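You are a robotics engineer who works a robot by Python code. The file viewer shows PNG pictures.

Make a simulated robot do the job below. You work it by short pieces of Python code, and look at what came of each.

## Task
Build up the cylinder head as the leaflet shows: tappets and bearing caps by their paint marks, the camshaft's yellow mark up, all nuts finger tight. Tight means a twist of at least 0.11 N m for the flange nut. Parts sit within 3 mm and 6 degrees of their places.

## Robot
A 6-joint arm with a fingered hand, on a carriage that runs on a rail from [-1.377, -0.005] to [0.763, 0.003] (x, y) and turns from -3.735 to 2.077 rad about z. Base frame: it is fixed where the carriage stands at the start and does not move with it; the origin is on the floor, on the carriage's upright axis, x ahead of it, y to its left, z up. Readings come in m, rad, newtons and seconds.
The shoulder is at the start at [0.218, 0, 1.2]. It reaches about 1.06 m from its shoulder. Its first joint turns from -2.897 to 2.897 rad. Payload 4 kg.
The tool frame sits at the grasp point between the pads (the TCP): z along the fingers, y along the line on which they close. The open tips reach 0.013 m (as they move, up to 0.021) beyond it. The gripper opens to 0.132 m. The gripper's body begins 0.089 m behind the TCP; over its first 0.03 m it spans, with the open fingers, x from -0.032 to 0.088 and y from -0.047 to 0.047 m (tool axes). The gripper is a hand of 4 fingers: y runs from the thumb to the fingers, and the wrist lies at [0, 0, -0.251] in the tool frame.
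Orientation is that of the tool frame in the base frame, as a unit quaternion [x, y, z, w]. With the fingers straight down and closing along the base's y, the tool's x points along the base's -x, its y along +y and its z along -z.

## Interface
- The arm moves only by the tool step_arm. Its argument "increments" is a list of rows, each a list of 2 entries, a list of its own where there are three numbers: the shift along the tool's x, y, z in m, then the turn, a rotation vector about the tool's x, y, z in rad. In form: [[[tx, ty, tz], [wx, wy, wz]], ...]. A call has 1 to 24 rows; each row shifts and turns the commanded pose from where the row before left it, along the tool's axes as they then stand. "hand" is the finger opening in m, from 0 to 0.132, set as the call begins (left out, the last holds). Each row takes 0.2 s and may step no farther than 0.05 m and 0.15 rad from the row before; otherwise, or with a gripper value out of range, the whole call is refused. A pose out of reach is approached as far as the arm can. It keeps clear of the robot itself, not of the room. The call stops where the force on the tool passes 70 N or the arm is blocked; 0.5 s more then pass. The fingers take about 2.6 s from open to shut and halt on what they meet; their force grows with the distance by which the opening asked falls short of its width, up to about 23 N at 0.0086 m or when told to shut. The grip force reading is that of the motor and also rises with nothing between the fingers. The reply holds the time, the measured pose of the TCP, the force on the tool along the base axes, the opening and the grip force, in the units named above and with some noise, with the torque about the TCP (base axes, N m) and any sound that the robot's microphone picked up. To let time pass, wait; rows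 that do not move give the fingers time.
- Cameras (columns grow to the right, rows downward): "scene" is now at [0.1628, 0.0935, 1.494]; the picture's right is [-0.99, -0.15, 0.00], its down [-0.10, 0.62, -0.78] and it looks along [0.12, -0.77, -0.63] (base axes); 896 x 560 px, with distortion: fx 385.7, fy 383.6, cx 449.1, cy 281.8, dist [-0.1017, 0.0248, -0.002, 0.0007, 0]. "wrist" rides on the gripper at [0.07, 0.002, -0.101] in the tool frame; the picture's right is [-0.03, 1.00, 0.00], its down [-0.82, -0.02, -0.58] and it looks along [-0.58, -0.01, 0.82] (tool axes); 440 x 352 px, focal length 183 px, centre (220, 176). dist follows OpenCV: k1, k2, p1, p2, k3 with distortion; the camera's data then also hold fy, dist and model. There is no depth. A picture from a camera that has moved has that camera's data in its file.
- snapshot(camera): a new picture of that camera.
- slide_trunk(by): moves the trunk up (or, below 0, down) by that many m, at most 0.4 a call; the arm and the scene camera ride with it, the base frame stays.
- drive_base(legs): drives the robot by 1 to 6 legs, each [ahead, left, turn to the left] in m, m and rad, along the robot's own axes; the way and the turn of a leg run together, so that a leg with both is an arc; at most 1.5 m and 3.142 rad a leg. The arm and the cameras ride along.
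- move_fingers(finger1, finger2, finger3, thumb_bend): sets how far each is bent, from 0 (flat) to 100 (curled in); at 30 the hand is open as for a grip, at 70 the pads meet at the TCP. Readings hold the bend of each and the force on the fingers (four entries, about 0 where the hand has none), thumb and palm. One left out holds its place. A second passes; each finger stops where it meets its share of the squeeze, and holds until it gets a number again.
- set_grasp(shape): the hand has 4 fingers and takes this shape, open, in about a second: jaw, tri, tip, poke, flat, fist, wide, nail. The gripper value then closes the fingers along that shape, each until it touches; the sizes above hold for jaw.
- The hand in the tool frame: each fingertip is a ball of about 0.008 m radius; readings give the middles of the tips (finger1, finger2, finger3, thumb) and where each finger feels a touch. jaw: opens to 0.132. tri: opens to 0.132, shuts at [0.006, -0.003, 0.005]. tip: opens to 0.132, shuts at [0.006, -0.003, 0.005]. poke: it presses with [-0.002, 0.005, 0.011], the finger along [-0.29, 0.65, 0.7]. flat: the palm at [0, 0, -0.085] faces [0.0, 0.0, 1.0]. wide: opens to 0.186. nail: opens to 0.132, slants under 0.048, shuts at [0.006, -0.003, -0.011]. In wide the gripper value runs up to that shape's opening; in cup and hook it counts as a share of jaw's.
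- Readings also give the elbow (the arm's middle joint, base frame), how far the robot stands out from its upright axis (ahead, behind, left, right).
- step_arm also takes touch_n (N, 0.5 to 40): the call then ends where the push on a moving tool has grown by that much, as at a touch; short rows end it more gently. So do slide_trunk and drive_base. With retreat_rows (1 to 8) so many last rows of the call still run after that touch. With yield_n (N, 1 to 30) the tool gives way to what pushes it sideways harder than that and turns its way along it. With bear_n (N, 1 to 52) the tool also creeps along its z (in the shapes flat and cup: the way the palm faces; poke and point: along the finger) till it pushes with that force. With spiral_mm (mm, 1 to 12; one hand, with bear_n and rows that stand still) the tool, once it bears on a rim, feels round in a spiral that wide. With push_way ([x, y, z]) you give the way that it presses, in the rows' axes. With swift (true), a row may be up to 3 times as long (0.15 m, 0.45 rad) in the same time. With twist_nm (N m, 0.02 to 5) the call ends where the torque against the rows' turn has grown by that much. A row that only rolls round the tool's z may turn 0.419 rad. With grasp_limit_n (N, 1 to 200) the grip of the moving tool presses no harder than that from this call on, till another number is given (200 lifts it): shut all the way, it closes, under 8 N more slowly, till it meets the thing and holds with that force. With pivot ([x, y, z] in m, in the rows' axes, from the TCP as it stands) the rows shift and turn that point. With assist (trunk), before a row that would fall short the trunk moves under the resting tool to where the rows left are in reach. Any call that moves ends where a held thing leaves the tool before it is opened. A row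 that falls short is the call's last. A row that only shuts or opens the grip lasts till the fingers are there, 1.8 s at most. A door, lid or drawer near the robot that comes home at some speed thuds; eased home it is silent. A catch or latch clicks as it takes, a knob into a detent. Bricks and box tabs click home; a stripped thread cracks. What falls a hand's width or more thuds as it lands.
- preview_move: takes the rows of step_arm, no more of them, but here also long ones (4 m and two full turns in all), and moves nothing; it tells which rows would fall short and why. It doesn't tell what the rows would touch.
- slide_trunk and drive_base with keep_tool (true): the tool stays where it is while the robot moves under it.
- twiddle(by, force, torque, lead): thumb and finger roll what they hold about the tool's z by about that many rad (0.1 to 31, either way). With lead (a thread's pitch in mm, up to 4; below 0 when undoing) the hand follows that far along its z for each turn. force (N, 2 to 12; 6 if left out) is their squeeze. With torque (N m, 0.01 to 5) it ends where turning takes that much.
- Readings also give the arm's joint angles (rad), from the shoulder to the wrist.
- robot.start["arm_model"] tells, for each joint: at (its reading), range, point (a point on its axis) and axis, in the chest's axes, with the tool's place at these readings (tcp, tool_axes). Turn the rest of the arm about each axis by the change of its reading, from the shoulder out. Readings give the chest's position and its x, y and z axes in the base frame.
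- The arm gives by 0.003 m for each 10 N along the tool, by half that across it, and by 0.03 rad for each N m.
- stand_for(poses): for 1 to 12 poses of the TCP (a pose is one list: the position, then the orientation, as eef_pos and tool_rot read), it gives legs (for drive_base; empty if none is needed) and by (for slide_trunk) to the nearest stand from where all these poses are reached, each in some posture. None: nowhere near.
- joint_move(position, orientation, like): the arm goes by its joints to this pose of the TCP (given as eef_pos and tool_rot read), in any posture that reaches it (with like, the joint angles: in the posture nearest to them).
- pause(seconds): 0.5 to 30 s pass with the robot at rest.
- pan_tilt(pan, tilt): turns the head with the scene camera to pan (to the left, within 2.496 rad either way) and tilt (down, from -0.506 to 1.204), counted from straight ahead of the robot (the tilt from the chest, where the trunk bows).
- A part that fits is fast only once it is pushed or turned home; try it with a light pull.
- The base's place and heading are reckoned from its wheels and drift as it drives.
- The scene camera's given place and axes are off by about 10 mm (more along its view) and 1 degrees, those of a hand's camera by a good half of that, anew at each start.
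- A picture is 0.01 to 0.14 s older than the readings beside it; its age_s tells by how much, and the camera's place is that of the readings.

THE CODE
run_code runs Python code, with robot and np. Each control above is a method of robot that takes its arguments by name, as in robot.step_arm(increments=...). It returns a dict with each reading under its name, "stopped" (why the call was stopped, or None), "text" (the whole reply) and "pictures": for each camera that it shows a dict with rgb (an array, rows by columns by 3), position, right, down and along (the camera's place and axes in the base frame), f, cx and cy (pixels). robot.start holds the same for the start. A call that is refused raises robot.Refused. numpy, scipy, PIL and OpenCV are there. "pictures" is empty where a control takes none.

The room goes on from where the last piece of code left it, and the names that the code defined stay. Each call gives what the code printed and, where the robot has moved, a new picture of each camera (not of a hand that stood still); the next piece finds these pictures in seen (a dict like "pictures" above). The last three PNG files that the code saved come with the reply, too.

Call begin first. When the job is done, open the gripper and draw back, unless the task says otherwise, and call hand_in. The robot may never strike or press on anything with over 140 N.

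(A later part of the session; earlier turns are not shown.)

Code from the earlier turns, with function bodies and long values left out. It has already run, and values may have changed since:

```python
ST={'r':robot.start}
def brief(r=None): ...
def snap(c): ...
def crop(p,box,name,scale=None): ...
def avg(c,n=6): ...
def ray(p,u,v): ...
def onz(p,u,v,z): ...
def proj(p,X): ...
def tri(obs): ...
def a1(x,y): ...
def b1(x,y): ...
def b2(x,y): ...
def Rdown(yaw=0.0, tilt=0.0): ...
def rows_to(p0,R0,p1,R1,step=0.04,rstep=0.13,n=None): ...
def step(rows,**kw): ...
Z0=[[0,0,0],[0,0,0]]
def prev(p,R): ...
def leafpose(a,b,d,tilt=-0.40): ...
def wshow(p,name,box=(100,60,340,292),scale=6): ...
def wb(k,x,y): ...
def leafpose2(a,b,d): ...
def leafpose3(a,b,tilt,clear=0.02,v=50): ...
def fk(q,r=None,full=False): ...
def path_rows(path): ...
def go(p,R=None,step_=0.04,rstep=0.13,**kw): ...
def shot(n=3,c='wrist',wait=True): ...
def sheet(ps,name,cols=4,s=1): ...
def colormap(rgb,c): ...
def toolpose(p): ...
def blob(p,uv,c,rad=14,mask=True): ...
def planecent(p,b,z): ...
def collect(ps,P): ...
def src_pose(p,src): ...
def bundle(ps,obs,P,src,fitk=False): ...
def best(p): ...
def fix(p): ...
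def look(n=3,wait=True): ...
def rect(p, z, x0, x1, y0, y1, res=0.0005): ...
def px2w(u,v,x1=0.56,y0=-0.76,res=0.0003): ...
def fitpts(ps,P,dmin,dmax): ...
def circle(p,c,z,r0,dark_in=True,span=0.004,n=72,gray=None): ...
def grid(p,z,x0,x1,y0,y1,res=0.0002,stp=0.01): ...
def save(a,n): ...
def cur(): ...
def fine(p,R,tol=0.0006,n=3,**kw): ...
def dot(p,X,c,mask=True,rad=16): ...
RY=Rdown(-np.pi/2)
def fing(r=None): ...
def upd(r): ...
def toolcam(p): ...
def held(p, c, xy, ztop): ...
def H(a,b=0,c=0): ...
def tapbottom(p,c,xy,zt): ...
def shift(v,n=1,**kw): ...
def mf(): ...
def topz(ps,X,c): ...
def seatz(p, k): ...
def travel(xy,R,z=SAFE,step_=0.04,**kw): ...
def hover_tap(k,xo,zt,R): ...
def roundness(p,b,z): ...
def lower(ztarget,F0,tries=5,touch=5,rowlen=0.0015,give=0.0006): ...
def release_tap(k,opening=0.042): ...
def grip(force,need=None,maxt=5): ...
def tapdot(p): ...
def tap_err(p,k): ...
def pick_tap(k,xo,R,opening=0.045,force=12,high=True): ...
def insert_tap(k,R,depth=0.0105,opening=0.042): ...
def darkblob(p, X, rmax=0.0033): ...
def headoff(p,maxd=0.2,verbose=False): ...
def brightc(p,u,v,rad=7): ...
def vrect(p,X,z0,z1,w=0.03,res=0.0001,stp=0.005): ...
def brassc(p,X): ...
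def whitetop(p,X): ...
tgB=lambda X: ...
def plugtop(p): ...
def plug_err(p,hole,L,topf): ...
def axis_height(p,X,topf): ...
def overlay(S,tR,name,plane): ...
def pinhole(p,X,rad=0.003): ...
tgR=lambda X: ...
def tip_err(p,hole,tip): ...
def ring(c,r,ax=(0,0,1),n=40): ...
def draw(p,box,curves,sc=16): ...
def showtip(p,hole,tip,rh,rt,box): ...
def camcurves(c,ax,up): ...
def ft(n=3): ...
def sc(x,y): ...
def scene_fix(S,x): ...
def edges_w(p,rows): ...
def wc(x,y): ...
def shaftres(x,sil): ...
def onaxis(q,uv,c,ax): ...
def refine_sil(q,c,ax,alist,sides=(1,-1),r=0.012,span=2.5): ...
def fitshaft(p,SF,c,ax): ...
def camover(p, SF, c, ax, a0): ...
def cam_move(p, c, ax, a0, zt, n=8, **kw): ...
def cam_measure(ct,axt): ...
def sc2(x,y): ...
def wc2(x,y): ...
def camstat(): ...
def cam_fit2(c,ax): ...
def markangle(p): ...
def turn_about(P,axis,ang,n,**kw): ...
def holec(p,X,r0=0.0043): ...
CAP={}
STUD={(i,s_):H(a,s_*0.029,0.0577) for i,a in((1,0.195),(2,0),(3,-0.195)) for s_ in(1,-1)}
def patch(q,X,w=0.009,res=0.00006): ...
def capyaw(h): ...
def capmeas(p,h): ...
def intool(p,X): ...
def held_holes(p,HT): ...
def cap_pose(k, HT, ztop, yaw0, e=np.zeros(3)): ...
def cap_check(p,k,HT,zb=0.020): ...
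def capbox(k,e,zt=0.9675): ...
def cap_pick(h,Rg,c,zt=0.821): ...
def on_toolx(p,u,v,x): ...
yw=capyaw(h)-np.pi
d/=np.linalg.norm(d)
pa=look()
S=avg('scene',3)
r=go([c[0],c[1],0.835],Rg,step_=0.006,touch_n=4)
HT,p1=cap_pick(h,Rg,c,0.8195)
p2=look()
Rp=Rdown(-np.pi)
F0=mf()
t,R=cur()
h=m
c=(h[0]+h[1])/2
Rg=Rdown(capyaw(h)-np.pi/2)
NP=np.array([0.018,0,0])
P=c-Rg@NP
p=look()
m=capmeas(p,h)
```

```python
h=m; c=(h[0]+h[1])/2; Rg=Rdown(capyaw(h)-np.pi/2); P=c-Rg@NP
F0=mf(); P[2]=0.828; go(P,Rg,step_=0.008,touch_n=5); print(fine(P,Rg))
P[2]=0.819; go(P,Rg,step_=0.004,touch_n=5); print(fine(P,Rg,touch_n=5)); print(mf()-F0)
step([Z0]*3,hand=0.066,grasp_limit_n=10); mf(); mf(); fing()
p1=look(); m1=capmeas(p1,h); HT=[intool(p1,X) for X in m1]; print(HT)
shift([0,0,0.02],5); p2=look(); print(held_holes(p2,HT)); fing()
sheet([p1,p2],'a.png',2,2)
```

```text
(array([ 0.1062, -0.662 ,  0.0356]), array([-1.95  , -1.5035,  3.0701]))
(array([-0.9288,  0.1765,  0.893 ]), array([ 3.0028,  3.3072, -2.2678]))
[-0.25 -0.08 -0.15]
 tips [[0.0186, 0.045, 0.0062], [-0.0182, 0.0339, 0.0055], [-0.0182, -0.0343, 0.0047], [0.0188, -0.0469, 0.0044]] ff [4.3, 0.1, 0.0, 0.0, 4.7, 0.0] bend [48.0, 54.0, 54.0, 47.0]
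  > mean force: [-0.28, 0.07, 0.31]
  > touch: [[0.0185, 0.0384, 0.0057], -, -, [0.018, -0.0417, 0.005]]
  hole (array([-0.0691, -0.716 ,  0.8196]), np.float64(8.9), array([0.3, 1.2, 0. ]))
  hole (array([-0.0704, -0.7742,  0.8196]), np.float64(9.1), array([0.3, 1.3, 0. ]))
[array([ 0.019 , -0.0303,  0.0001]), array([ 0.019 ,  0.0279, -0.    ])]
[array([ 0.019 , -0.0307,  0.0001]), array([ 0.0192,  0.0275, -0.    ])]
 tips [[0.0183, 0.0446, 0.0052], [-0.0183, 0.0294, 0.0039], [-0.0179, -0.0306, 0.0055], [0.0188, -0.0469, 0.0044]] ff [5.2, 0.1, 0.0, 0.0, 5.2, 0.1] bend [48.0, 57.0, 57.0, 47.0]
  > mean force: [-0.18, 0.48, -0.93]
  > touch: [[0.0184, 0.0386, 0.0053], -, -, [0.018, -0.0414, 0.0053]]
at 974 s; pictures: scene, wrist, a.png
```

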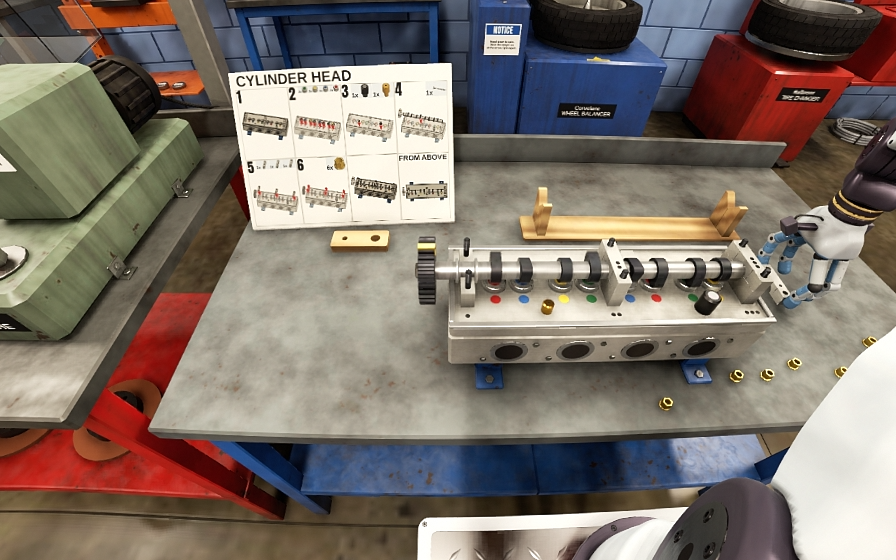

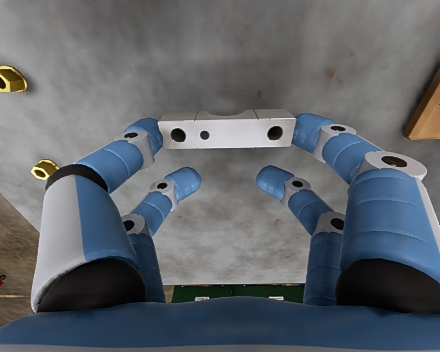

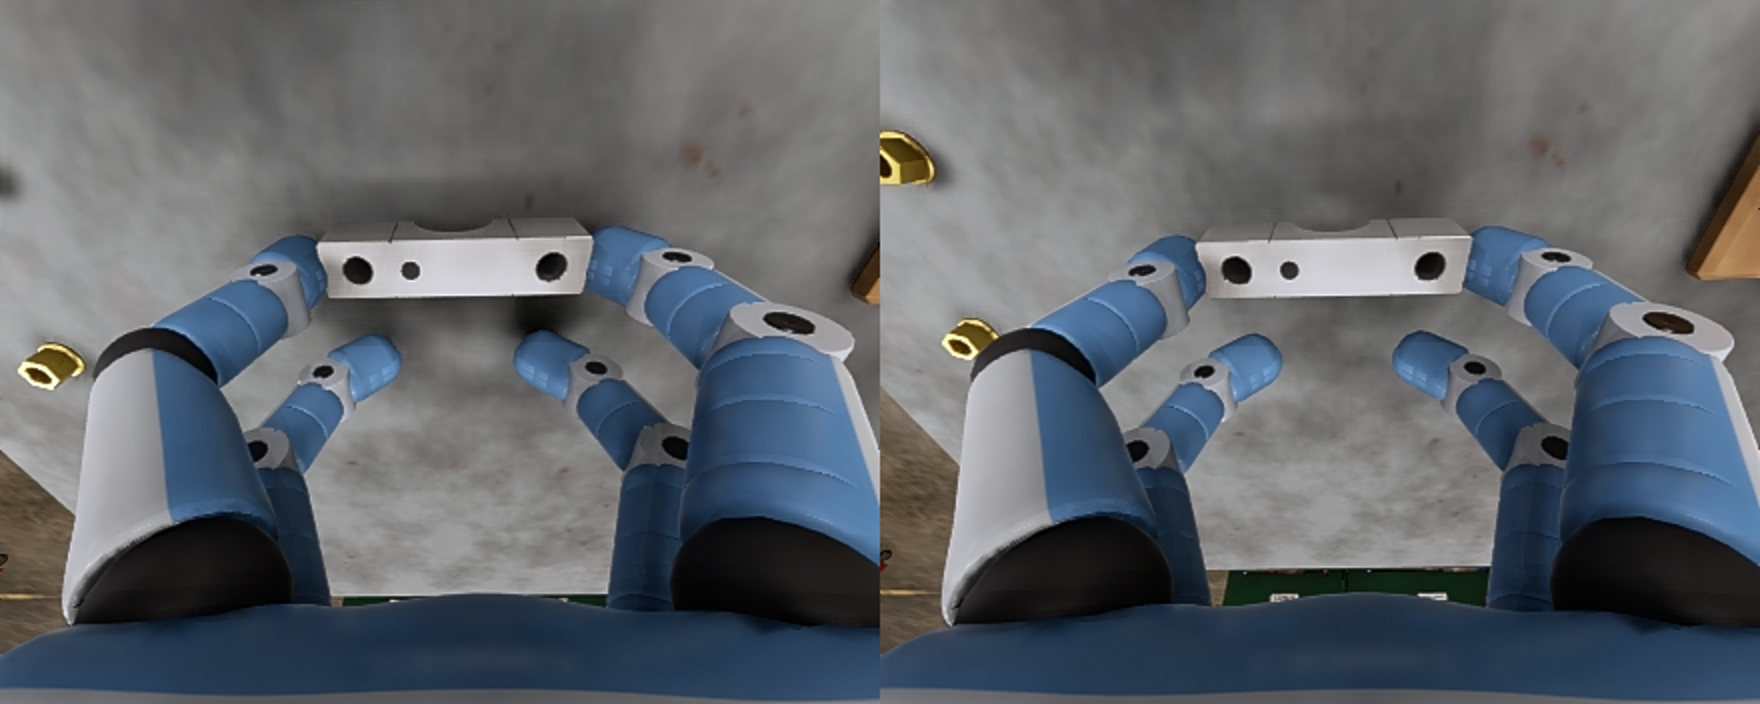

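```python
mf(); mf(); fing(); print(ST['r']['width'],ST['r']['grasp_force'])
t,Rc=cur(); go([t[0],t[1],1.035],Rc,step_=0.02); fing()
P,R=cap_pose(1,HT,1.035,-np.pi/2); go(P,R,step_=0.025); print(fine(P,R)); fing()
p=look(); HT2=held_holes(p,HT); print(HT,HT2); e,err=cap_check(p,1,HT2)
P,R=cap_pose(1,HT2,1.003,-np.pi/2,e); go(P,R,step_=0.008); print(fine(P,R))
p=look(); HT2=held_holes(p,HT); print(HT2); e,err=cap_check(p,1,HT2); fing()
cv=[(ring(STUD[(1,s)]+e,0.003),(0,255,0)) for s in (1,-1)]+[(ring(p['t']+p['R']@x,0.0044),(255,0,0)) for x in HT2]+[(ring(p['t']+p['R']@(x+[0,0,0.02]),0.0044),(255,255,0)) for x in HT2]
save(draw(p,(120,50,340,230),cv,6),'a.png')
S=avg('scene',3); crop(S,(390,170,570,340),'b.png',6)
```

```text
tips [[0.0179, 0.044, 0.0051], [-0.0185, 0.0285, 0.0036], [-0.0182, -0.0288, 0.0037], [0.0188, -0.0469, 0.0044]] ff [6.9, 0.1, 0.0, 0.0, 7.0, 0.1] bend [48.0, 57.0, 57.0, 47.0]
  > mean force: [-0.46, -0.07, -0.64]
  > touch: [[0.0188, 0.039, 0.0047], -, -, [0.0183, -0.0406, 0.0051]]
0.0654 3.4
 tips [[0.0185, 0.0449, 0.0061], [-0.0173, 0.0338, 0.0042], [-0.0177, -0.0341, 0.0057], [0.0188, -0.0469, 0.0044]] ff [4.0, 0.1, 0.1, 0.0, 3.9, 0.0] bend [48.0, 54.0, 55.0, 47.0]
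  > touch: [[0.0181, 0.0393, 0.0056], -, -, [0.0182, -0.0414, 0.0048]]
  > joints allow a turn about the tool's z of: [3.665, -2.269]
(array([-0.5837, -0.6577,  0.7483]), array([-0.058 , -5.1942, -2.3504]))
 tips [[0.0178, 0.0456, 0.005], [-0.0182, 0.0343, 0.0048], [-0.0182, -0.0347, 0.0051], [0.0188, -0.0469, 0.0044]] ff [3.9, 0.0, 0.1, 0.0, 3.8, 0.0] bend [48.0, 54.0, 54.0, 47.0]
  > touch: [[0.0174, 0.0386, 0.0056], -, -, [0.0186, -0.0404, 0.0045]]
  > joints allow a turn about the tool's z of: [2.618, -3.316]
[array([ 0.019 , -0.0303,  0.0001]), array([ 0.019 ,  0.0279, -0.    ])] [array([ 0.0192, -0.0301,  0.0001]), array([ 0.0195,  0.0277, -0.    ])]
  e [-0.1 -0.6  0. ] stud - hole bottom [[0.5, -0.2, -37.5], [0.4, -0.3, -37.7]]
(array([-0.1359, -0.044 , -0.4455]), array([ 0.0819, -2.1733,  1.7172]))
[array([ 0.0194, -0.0302,  0.0001]), array([ 0.0195,  0.0277, -0.    ])]
  e [-0.2  0.5 -0. ] stud - hole bottom [[-0.3, 0.9, -4.5], [-0.2, 0.8, -4.6]]
 tips [[0.0183, 0.0454, 0.0049], [-0.0175, 0.033, 0.0027], [-0.0178, -0.0328, 0.0047], [0.0188, -0.0469, 0.0044]] ff [4.1, 0.0, 0.0, 0.0, 4.1, 0.1] bend [48.0, 55.0, 55.0, 47.0]
  > mean force: [-0.09, 0.25, -0.48]
  > touch: [[0.0175, 0.0392, 0.0046], -, -, [0.0178, -0.0409, 0.0047]]
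at 990 s; pictures: scene, wrist, a.png, b.png
```

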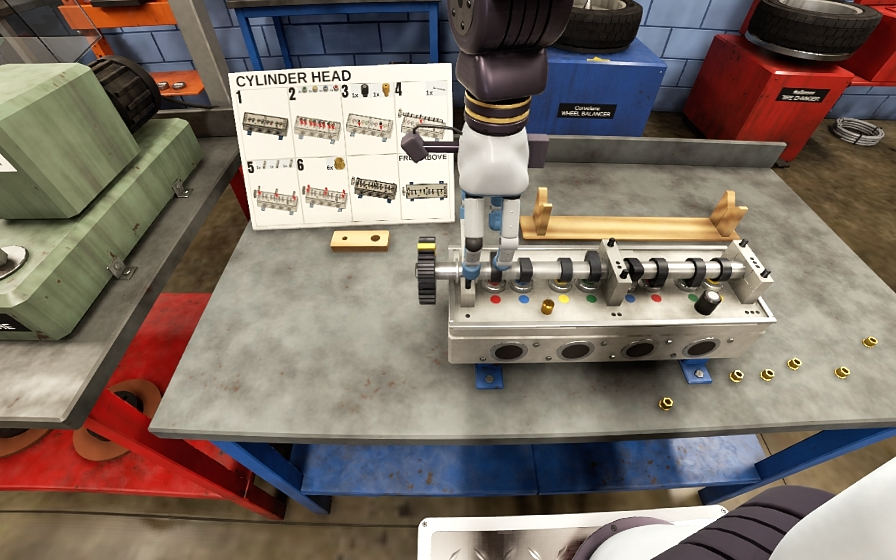

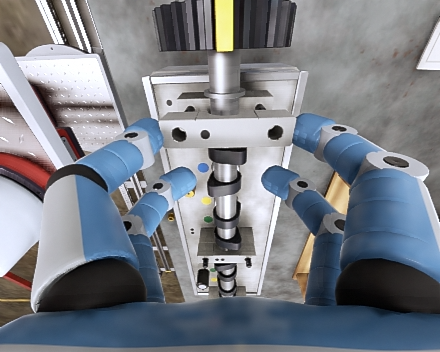

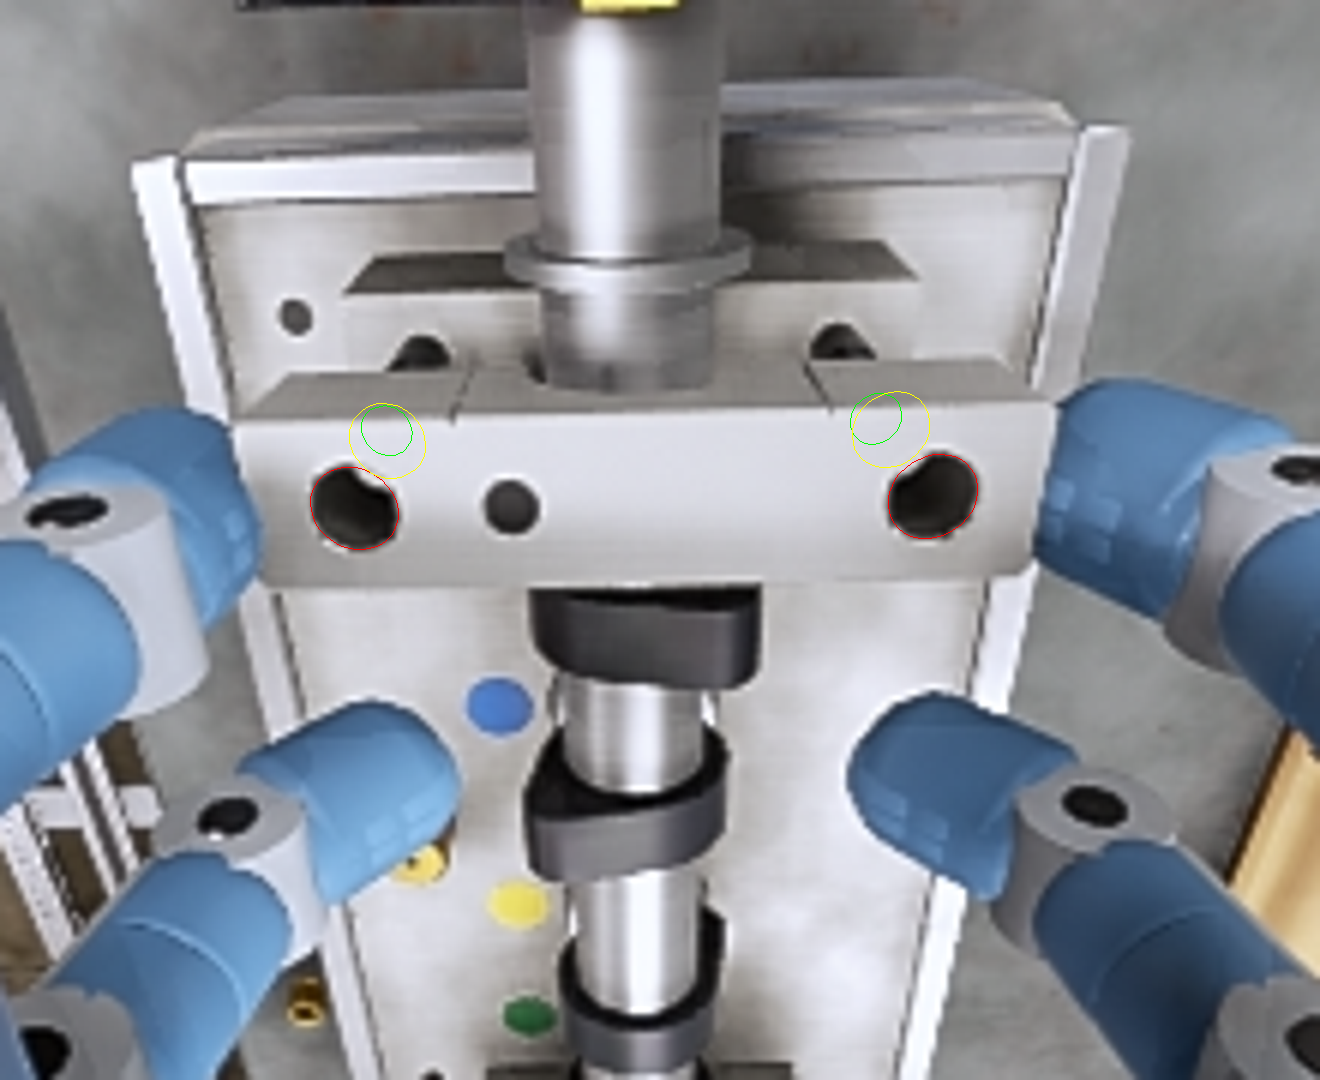

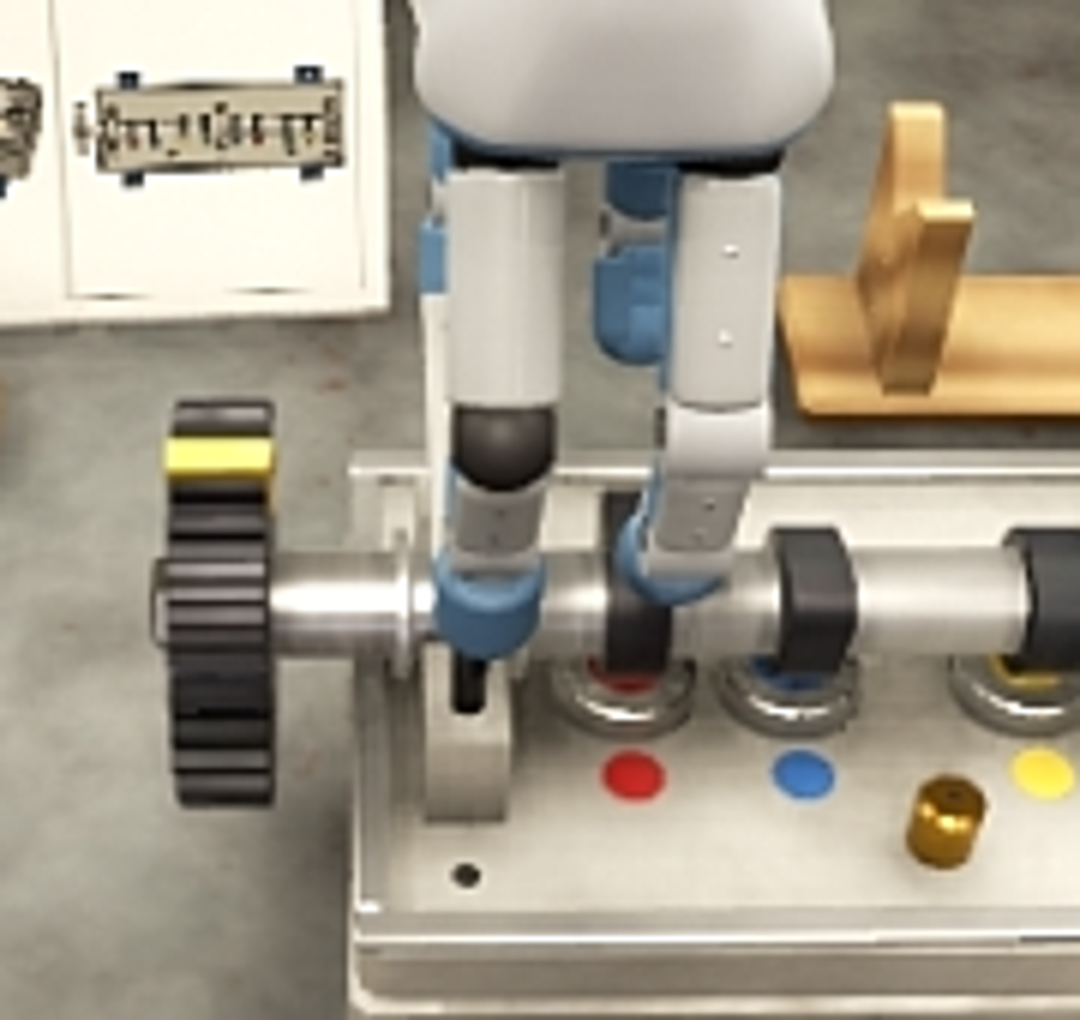

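```python
F0=mf()
shift([-0.0002,0.0008,-0.002],1)
p=look(); e,err=cap_check(p,1,HT2)
for i in range(2):
    if np.abs(err.mean(0)[:2]).max()>0.0006:
        shift([*err.mean(0)[:2],0.0]); p=look(); e,err=cap_check(p,1,HT2)
ok=lower(0.989,F0,touch=2.5,rowlen=0.001); print(ok); fing()
p=look(); print(held_holes(p,HT)); crop(p,(120,50,340,230),'b.png',4)
if ok: ok=lower(0.973,F0,touch=2.5,tries=3,rowlen=0.001); print(ok); fing()
p=look(); crop(p,(120,50,340,230),'a.png',5)
```

```text
e [ 0.1  0.1 -0. ] stud - hole bottom [[-0.1, -0.2, -3.0], [-0.0, -0.3, -3.2]]
  low [ 0.4711 -0.6686  0.9884] F [-0.33 -0.09  0.06] T [-0.02, 0.02, -0.01] 
True
 tips [[0.0178, 0.045, 0.005], [-0.0182, 0.0338, 0.0054], [-0.0181, -0.0335, 0.0053], [0.0178, -0.0467, 0.0045]] ff [4.0, 0.1, 0.0, 0.0, 4.0, 0.1] bend [48.0, 55.0, 55.0, 47.0]
  > mean force: [-0.49, 0.06, -0.52]
  > touch: [[0.0179, 0.0397, 0.0048], -, -, [0.0179, -0.0407, 0.005]]
[array([ 0.0194, -0.0302,  0.0001]), array([ 0.0197,  0.0273, -0.    ])]
  low [ 0.4713 -0.669   0.9721] F [ 0.29 -0.18 -0.04] T [0.0, 0.01, -0.01] 
True
 tips [[0.0176, 0.0449, 0.0048], [-0.0175, 0.0318, 0.0038], [-0.0177, -0.0323, 0.0056], [0.0178, -0.0467, 0.0045]] ff [5.4, 0.0, 0.1, 0.1, 5.5, 0.0] bend [48.0, 55.0, 55.0, 47.0]
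  > mean force: [0.13, -0.03, -0.62]
  > touch: [[0.0177, 0.0384, 0.0049], -, -, [0.0186, -0.0406, 0.0054]]
at 1002 s; pictures: scene, wrist, b.png, a.png
```

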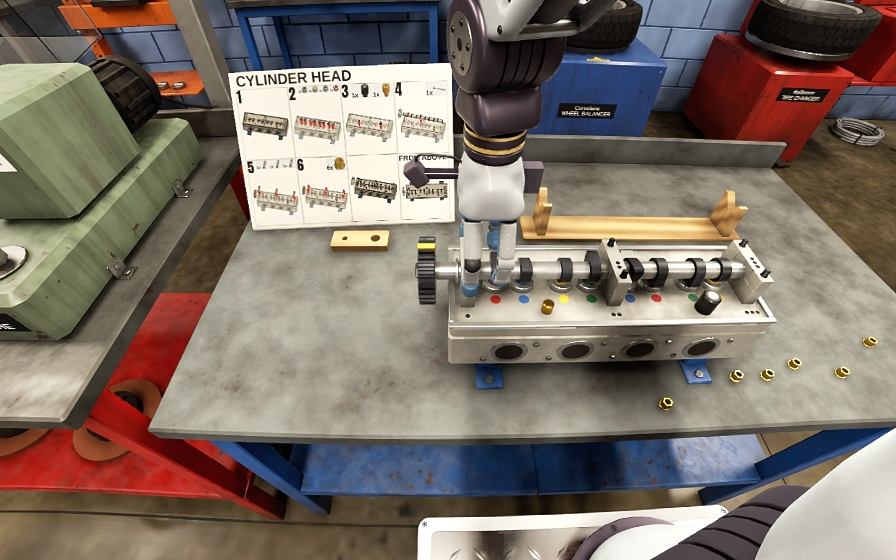

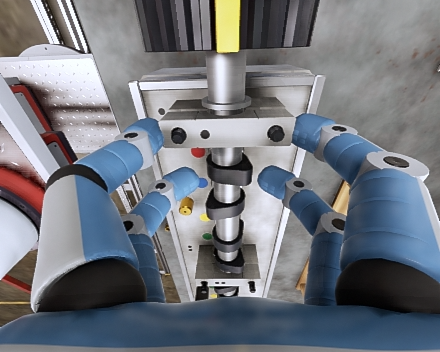

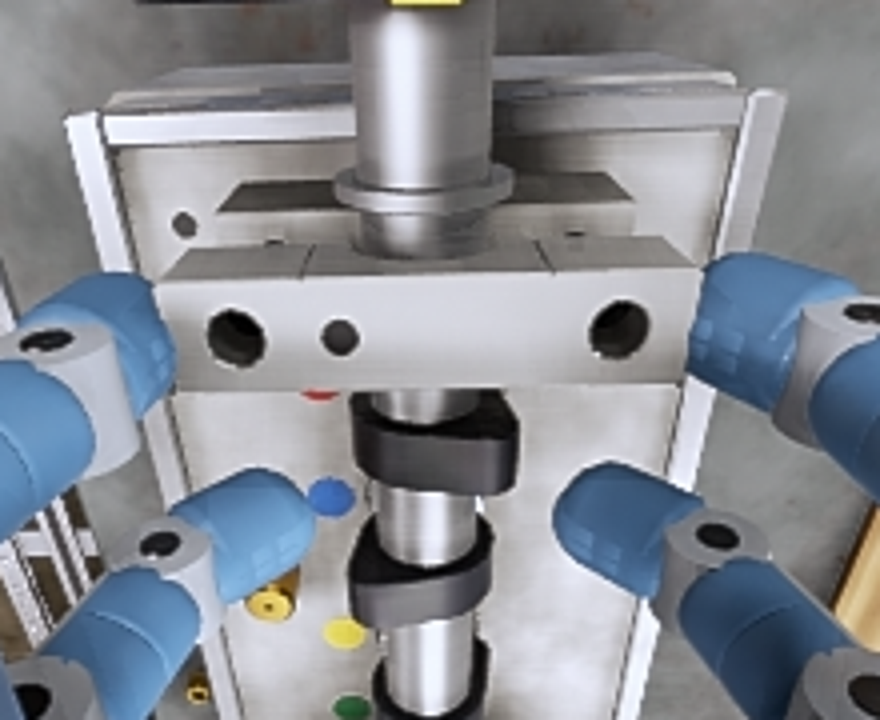

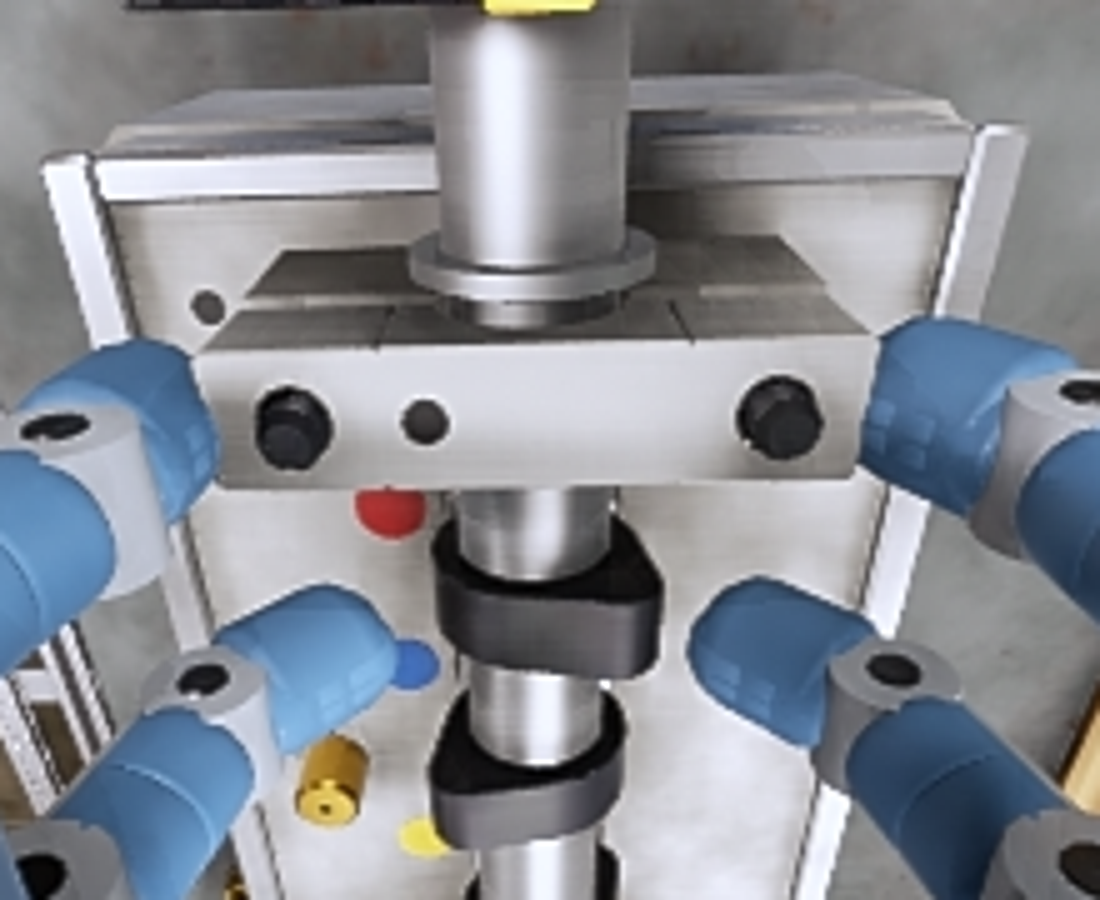

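```python
lower(0.966,F0,touch=2.5,tries=1,rowlen=0.001); fing()
step([Z0]*3,hand=0.092); shift([0,0,0.03],5,touch_n=6)
pc1=look(); e=headoff(pc1,0.25); print(e)
save(draw(pc1,(120,50,340,230),[(capbox(1,e),(255,0,0))]+[(ring(STUD[(1,s)]+e,0.003),(0,255,0)) for s in (1,-1)],5),'a.png')
travel([0.56,-0.668],RY,z=1.04); print(fine([0.56,-0.668,1.04],RY))
pm=look(); print(markangle(pm))
```

```text
low [ 0.4716 -0.6692  0.9674] F [-0.28 -0.2   1.01] T [0.0, -0.01, 0.01] stop
 tips [[0.0176, 0.0449, 0.0048], [-0.0176, 0.0333, 0.0054], [-0.018, -0.0324, 0.0045], [0.0178, -0.0467, 0.0045]] ff [4.8, 0.0, 0.1, 0.1, 4.6, 0.1] bend [48.0, 55.0, 55.0, 47.0]
  > mean force: [-0.44, -0.05, 0.43]
  > touch: [[0.018, 0.0393, 0.005], -, -, [0.0183, -0.0415, 0.0052]]
[0.0004 0.0002 0.    ]
(array([-1.3934,  0.4101, -0.8217]), array([ 0.7854, -2.9693,  4.2298]))
(np.float64(-0.15068414602194918), np.float64(8.9), array([ 0.0005,  0.0002, -0.    ]))
at 1013 s; pictures: scene, wrist, a.png
```

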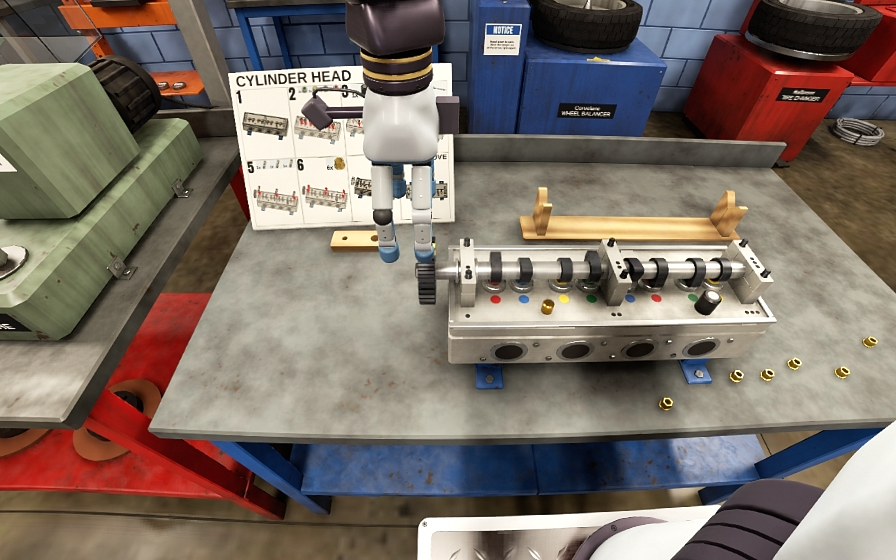

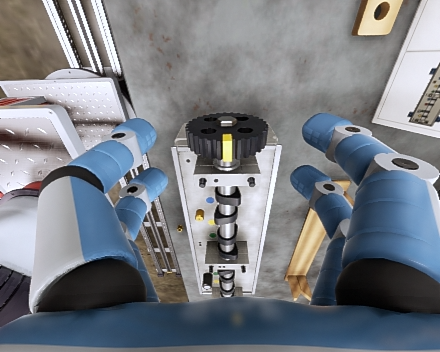

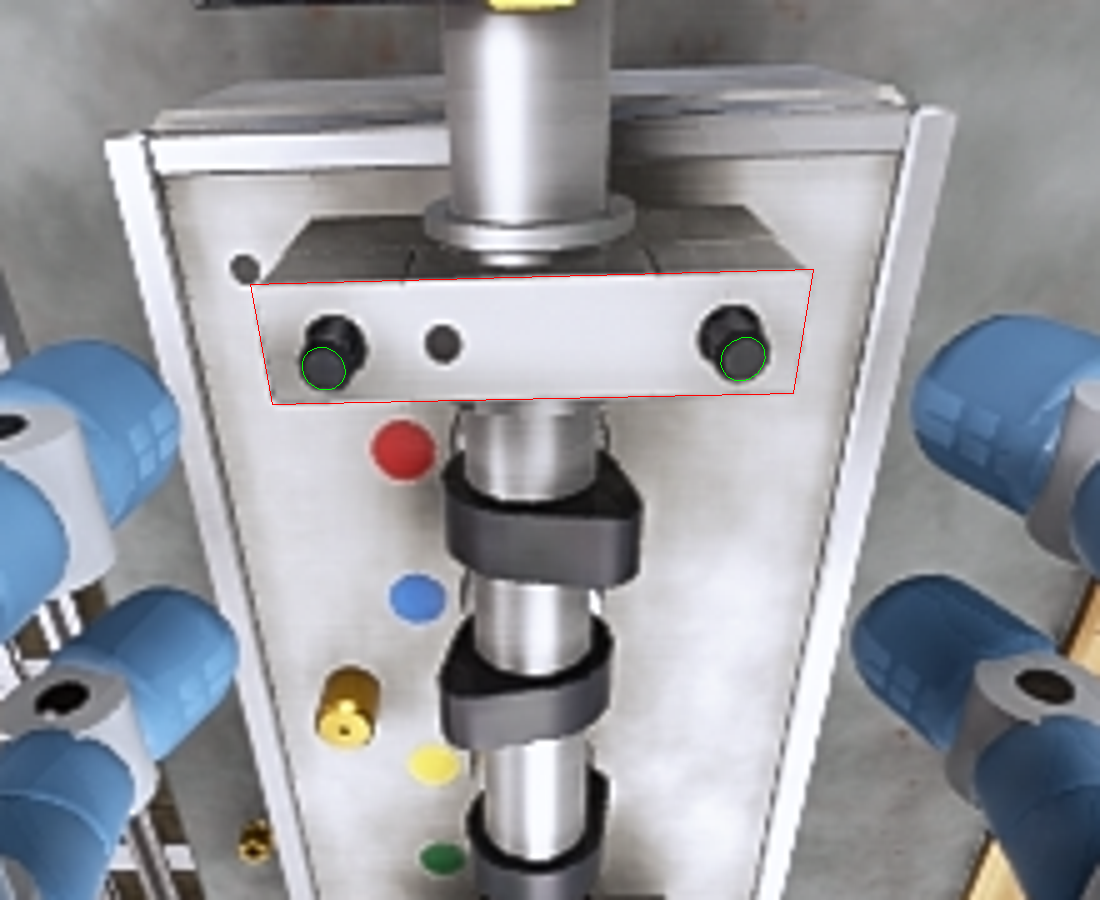

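```python
go([0.25,-0.67,1.04],RY); go([-0.08,-0.66,1.02],RY)
NV=[]
for pos,Rr in [([-0.085,-0.62,0.83],Rdown(-np.pi/2)),([-0.125,-0.612,0.826],Rdown(-1.0)),([-0.17,-0.63,0.826],Rdown(-1.3))]:
    t,R=cur()
    if t[2]>0.9: go([pos[0],pos[1],0.88],Rr)
    else: go(t+[0,0,0.015],R); go([pos[0],pos[1],0.845],Rr,step_=0.025)
    go(pos,Rr,step_=0.012,touch_n=5); NV.append(look(4))
sheet(NV,'a.png',3,1.4)
```

```text
at 1028 s; pictures: scene, wrist, a.png
```

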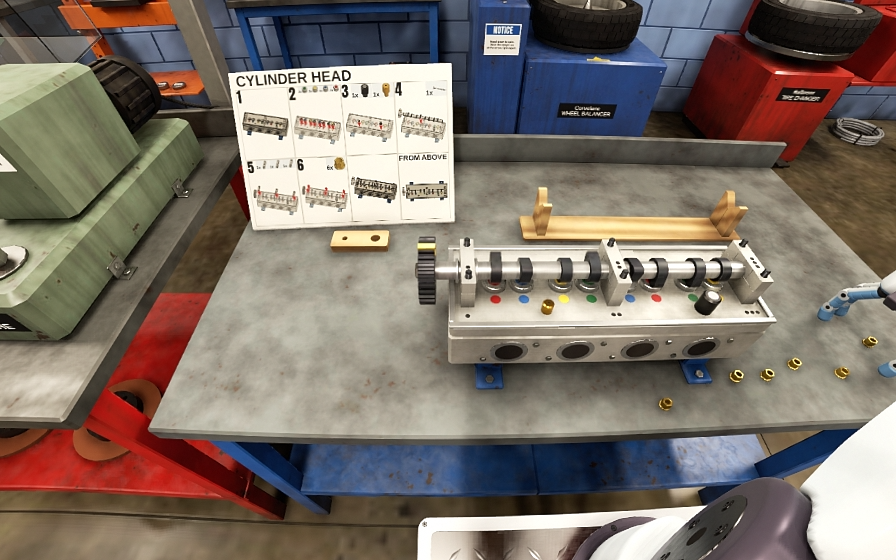

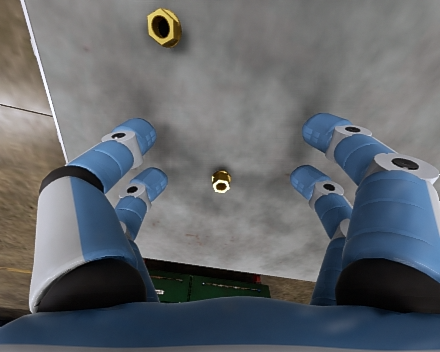

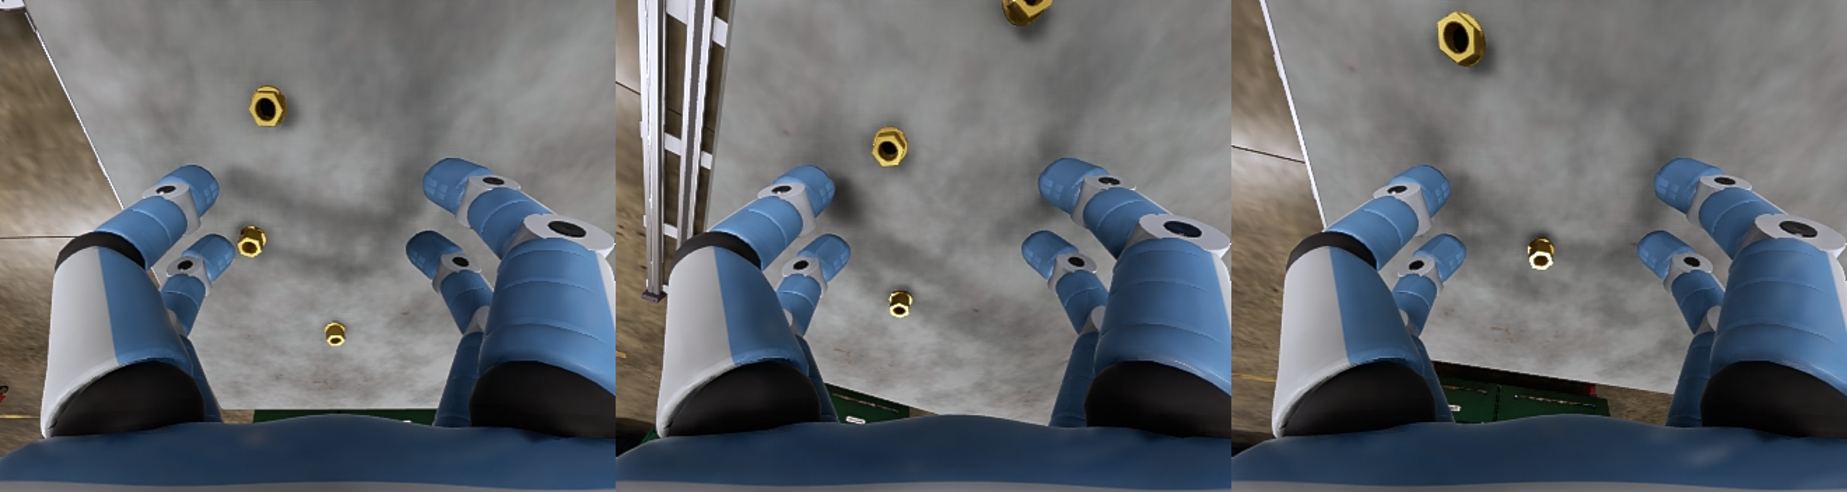

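```python
def zoom(p,uv,w=22,sc=12,curves=()):
    u,v=int(round(uv[0])),int(round(uv[1])); return draw(p,(u-w,v-w,u+w,v+w),curves,sc)
# nut at (-0.125,-0.585): seen in all three; nut (-0.198,-0.64) too
A=[(NV[0],179,175),(NV[1],195,107),(NV[2],162,26)]
B=[(NV[0],239,242),(NV[1],202,222),(NV[2],221,186)]
print(tri(A),tri(B))
XA=tri(A)[0]; XB=tri(B)[0]
save(np.vstack([np.hstack([zoom(p,proj(p,X)) for p in NV]) for X in (XA,XB)]),'a.png')
```

```text
(array([-0.11  , -0.5776,  0.8098]), [0.0005, 0.0008, 0.0006]) (array([-0.2035, -0.6326,  0.8097]), [0.0007, 0.001, 0.0006])
at 1028 s; pictures: a.png
```

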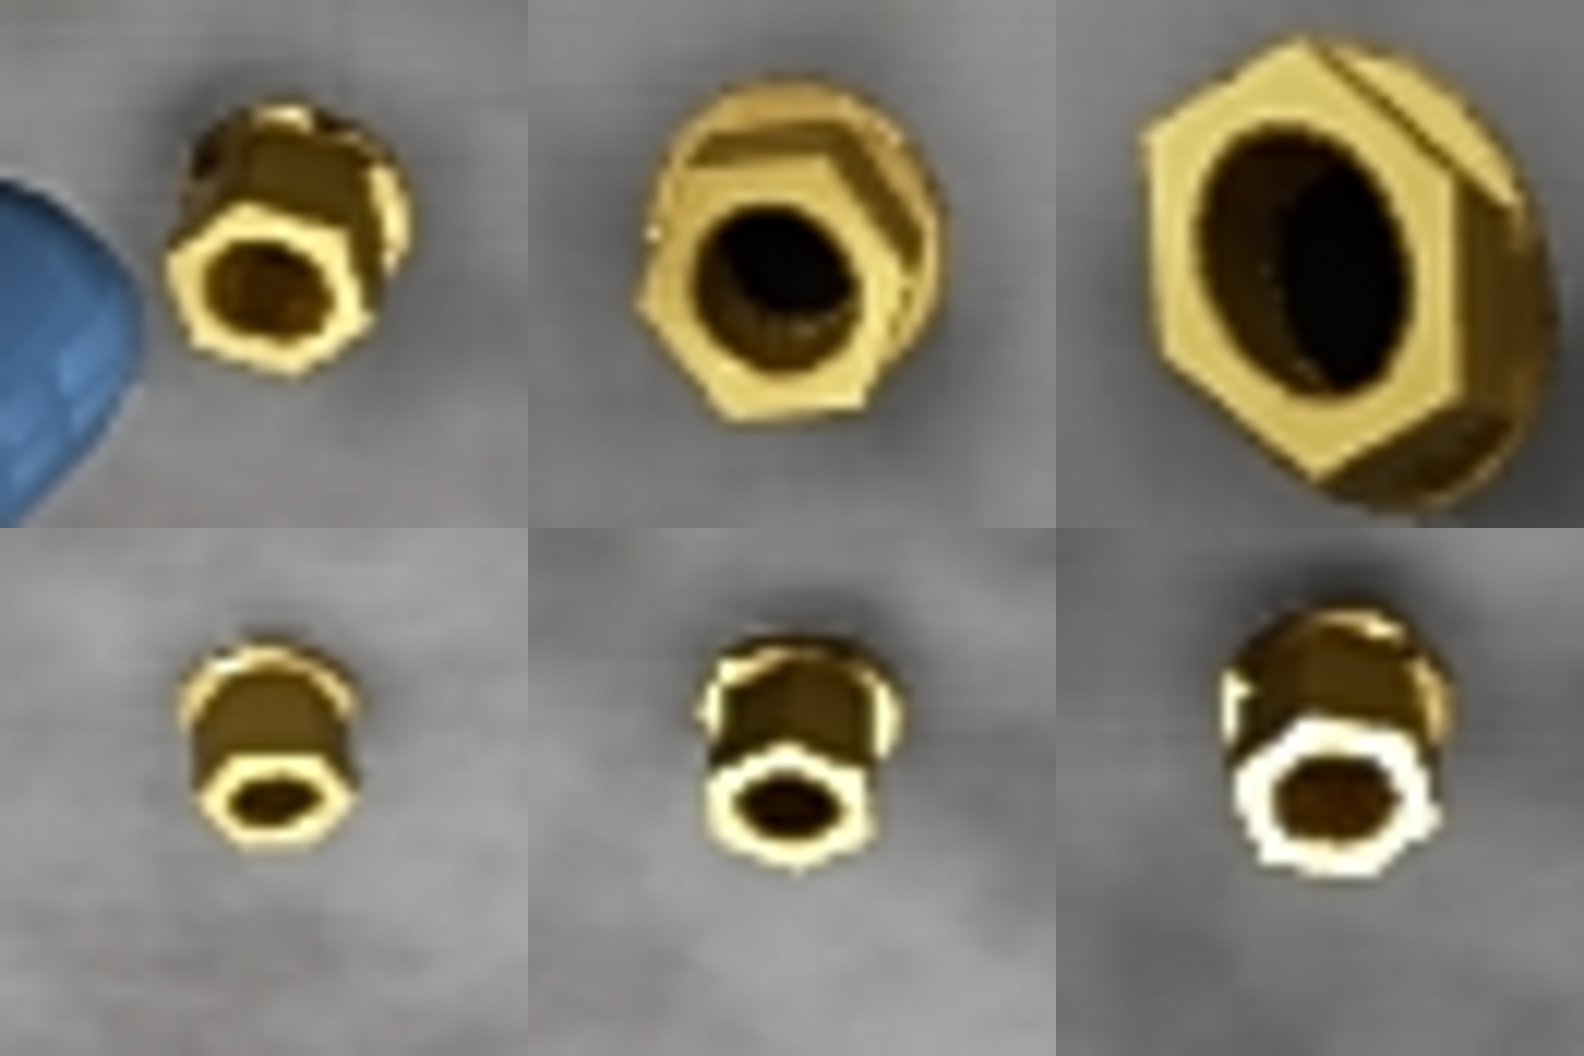

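```python
def uz(p,X,x,y,w=22,sc=12):
    u,v=np.round(proj(p,X)); return (p,u-w+x/sc-0.5,v-w+y/sc-0.5)
TA,ea=tri([uz(NV[0],XA,268,290),uz(NV[1],XA,249,288),uz(NV[2],XA,249,260)]); print(TA,ea)
TB,eb=tri([uz(NV[0],XB,275,802-528),uz(NV[1],XB,788-528,806-528),uz(NV[2],XB,1336-1056,798-528)]); print(TB,eb)
for k,cs in [(1,[(680,168),(828,155),(903,280),(864,404),(728,420),(638,300)]),(2,[(1308,37),(1453,183),(1460,393),(1315,482),(1160,352),(1143,133)])]:
    P=np.array([onz(*uz(NV[k],XA,x-528*k,y),TA[2]) for x,y in cs]); c=P.mean(0); print(c,np.linalg.norm(P-c,axis=1).round(4),np.degrees(np.arctan2(P[:,1]-c[1],P[:,0]-c[0]))%60)
def nutcurves(c,ang,h=0.013,rh=0.0075,rf=0.009,R=np.eye(3)):
    # c: top centre
    hx=[c+R@np.array([rh*np.cos(ang+i*np.pi/3),rh*np.sin(ang+i*np.pi/3),0]) for i in range(7)]; up=R[:,2]
    return [(hx,(255,0,0)),(ring(c,0.0042,up),(0,255,255)),(ring(c-up*h,rf,up),(0,255,0)),([x-up*(h-0.002) for x in hx],(255,0,255))]
ang=np.arctan2(P[0,1]-c[1],P[0,0]-c[0])
save(np.vstack([np.hstack([zoom(p,proj(p,X),curves=nutcurves(T,ang,T[2]-0.8)) for p in NV]) for X,T in ((XA,TA),(XB,TB))]),'a.png')
```

```text
[-0.1102 -0.5772  0.8119] [0.0003, 0.0006, 0.0004]
[-0.2022 -0.6323  0.8114] [0.0002, 0.0006, 0.0005]
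[-0.1108 -0.5767  0.8119] [0.0074 0.0074 0.0068 0.0074 0.0075 0.0072] [6.7909 5.1061 5.9825 7.9807 7.4126 5.3659]
[-0.11   -0.5774  0.8119] [0.0073 0.0071 0.0072 0.0074 0.0074 0.0073] [3.3331 6.871  8.6003 6.3079 6.3563 8.2201]
at 1028 s; pictures: a.png
```

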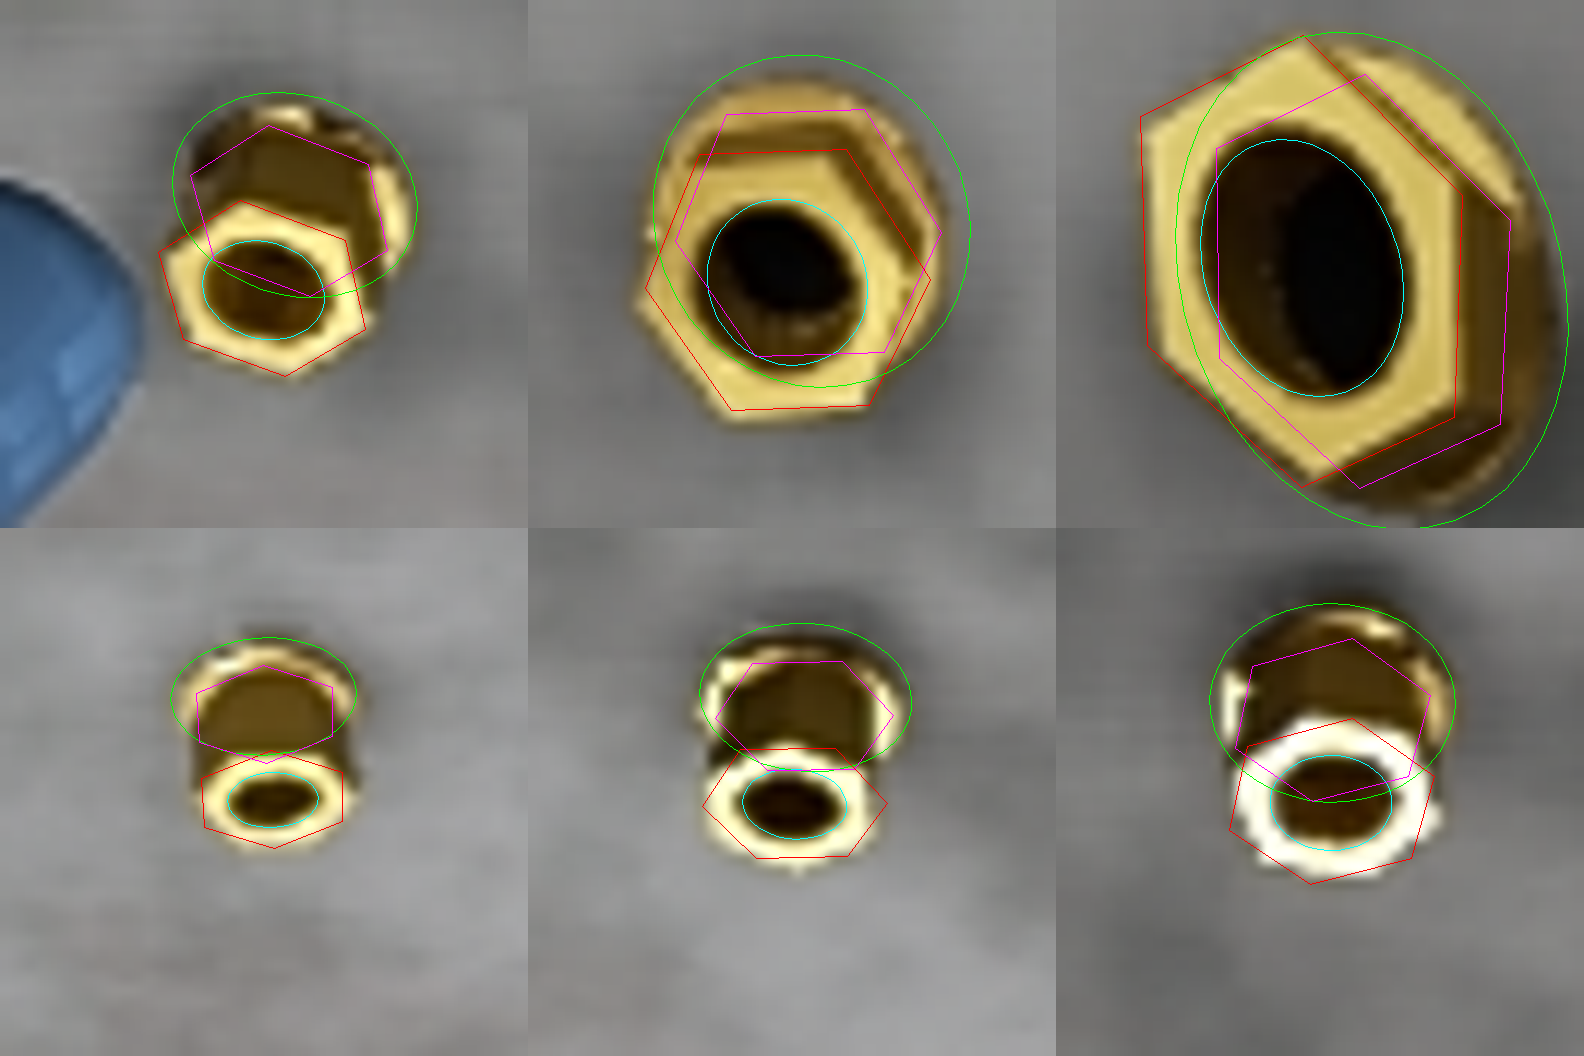

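```python
t,R=cur(); go([-0.13,-0.66,0.88],Rdown(-np.pi/2))
r=upd(robot.set_grasp(shape='tip')); fing()
step([Z0]*4,hand=0.022); fing(); p0=look(); brief(); print(ST['r']['joint angles'])
try:
    r=upd(robot.twiddle(by=0.8,force=4)); print(r['text'])
except robot.Refused as ex: print('refused',ex)
p1=look(); sheet([p0,p1],'a.png',2,2)
```

```text
 tips [[0.0178, 0.0735, 0.0049], [-0.0183, 0.0734, 0.0051], [-0.0186, -0.0741, 0.0055], [0.0184, -0.0732, 0.005]] ff [0.1, 0.0, 0.1, 0.0, 0.0, 0.1] bend [31.0, 30.0, 30.0, 31.0]
 tips [[0.0179, 0.0185, 0.0054], [-0.0179, 0.0194, 0.0047], [-0.0181, -0.0193, 0.0053], [0.0186, -0.0189, 0.0056]] ff [0.1, 0.1, 0.0, 0.0, 0.0, 0.1] bend [64.0, 64.0, 63.0, 63.0]
  > mean force: [0.06, -0.09, -0.1]
  > joints allow a turn about the tool's z of: [3.84, -2.094]
t 1034.1 pos [-0.1294, -0.6602, 0.8812] z [ 0.002  0.002 -1.   ] y [-0.002 -1.    -0.002] F [0.3, -0.2, 0.6] T [-0.02, 0.0, -0.01] w 0.0226 gf 0.0 stop None
[0.904, 0.646, 0.0, 1.689, -0.002, 0.808, -0.894]
  >> 1037.3 fingers rolled: 0.0
  >> 1037.3 strokes: 0
  >> 1037.3 stopped: the jaws are shut, and hold nothing
time: 1037.3
eef_pos: [-0.1294, -0.6602, 0.8812]
tool_rot: [1.0, -0.001, 0.001, -0.001]
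wrist_force: [-0.5, 0.8, -0.1]
mean force: [0.03, 0.1, -0.11]
torque: [0.01, 0.01, 0.01]
width: 0.0001
grasp_force: 3.9
shape: tip
bend: [71.0, 71.0, 71.0, 70.0]
finger forces: [0.0, 0.0, 0.0, 0.1, 0.1, 0.1]
fingertips: [[0.018, 0.0062, 0.0052], [-0.0184, 0.0067, 0.004], [-0.0179, -0.0061, 0.0052], [0.0182, -0.005, 0.0046]]
joint angles: [0.904, 0.646, 0.0, 1.689, -0.002, 0.808, -0.894]
elbow: [0.1049, -0.4757, 1.3642]
trunk travel left (down, up): [-0.365, 0.263]
robot x, y, heading: [0.3302, -0.0002, -1.559]
stands out: [0.72, 0.3, 0.668, 1.933]
chest position: [0.3276, -0.2952, 1.0497]
chest axes: [[0.008, -1.0, 0.0], [1.0, 0.008, 0.0], [0.0, 0.0, 1.0]]
head pan, tilt: [0.0, 0.852]
fingers rolled: 0.0
strokes: 0
stopped: the jaws are shut, and hold nothing
at 1038 s; pictures: scene, wrist, a.png
```

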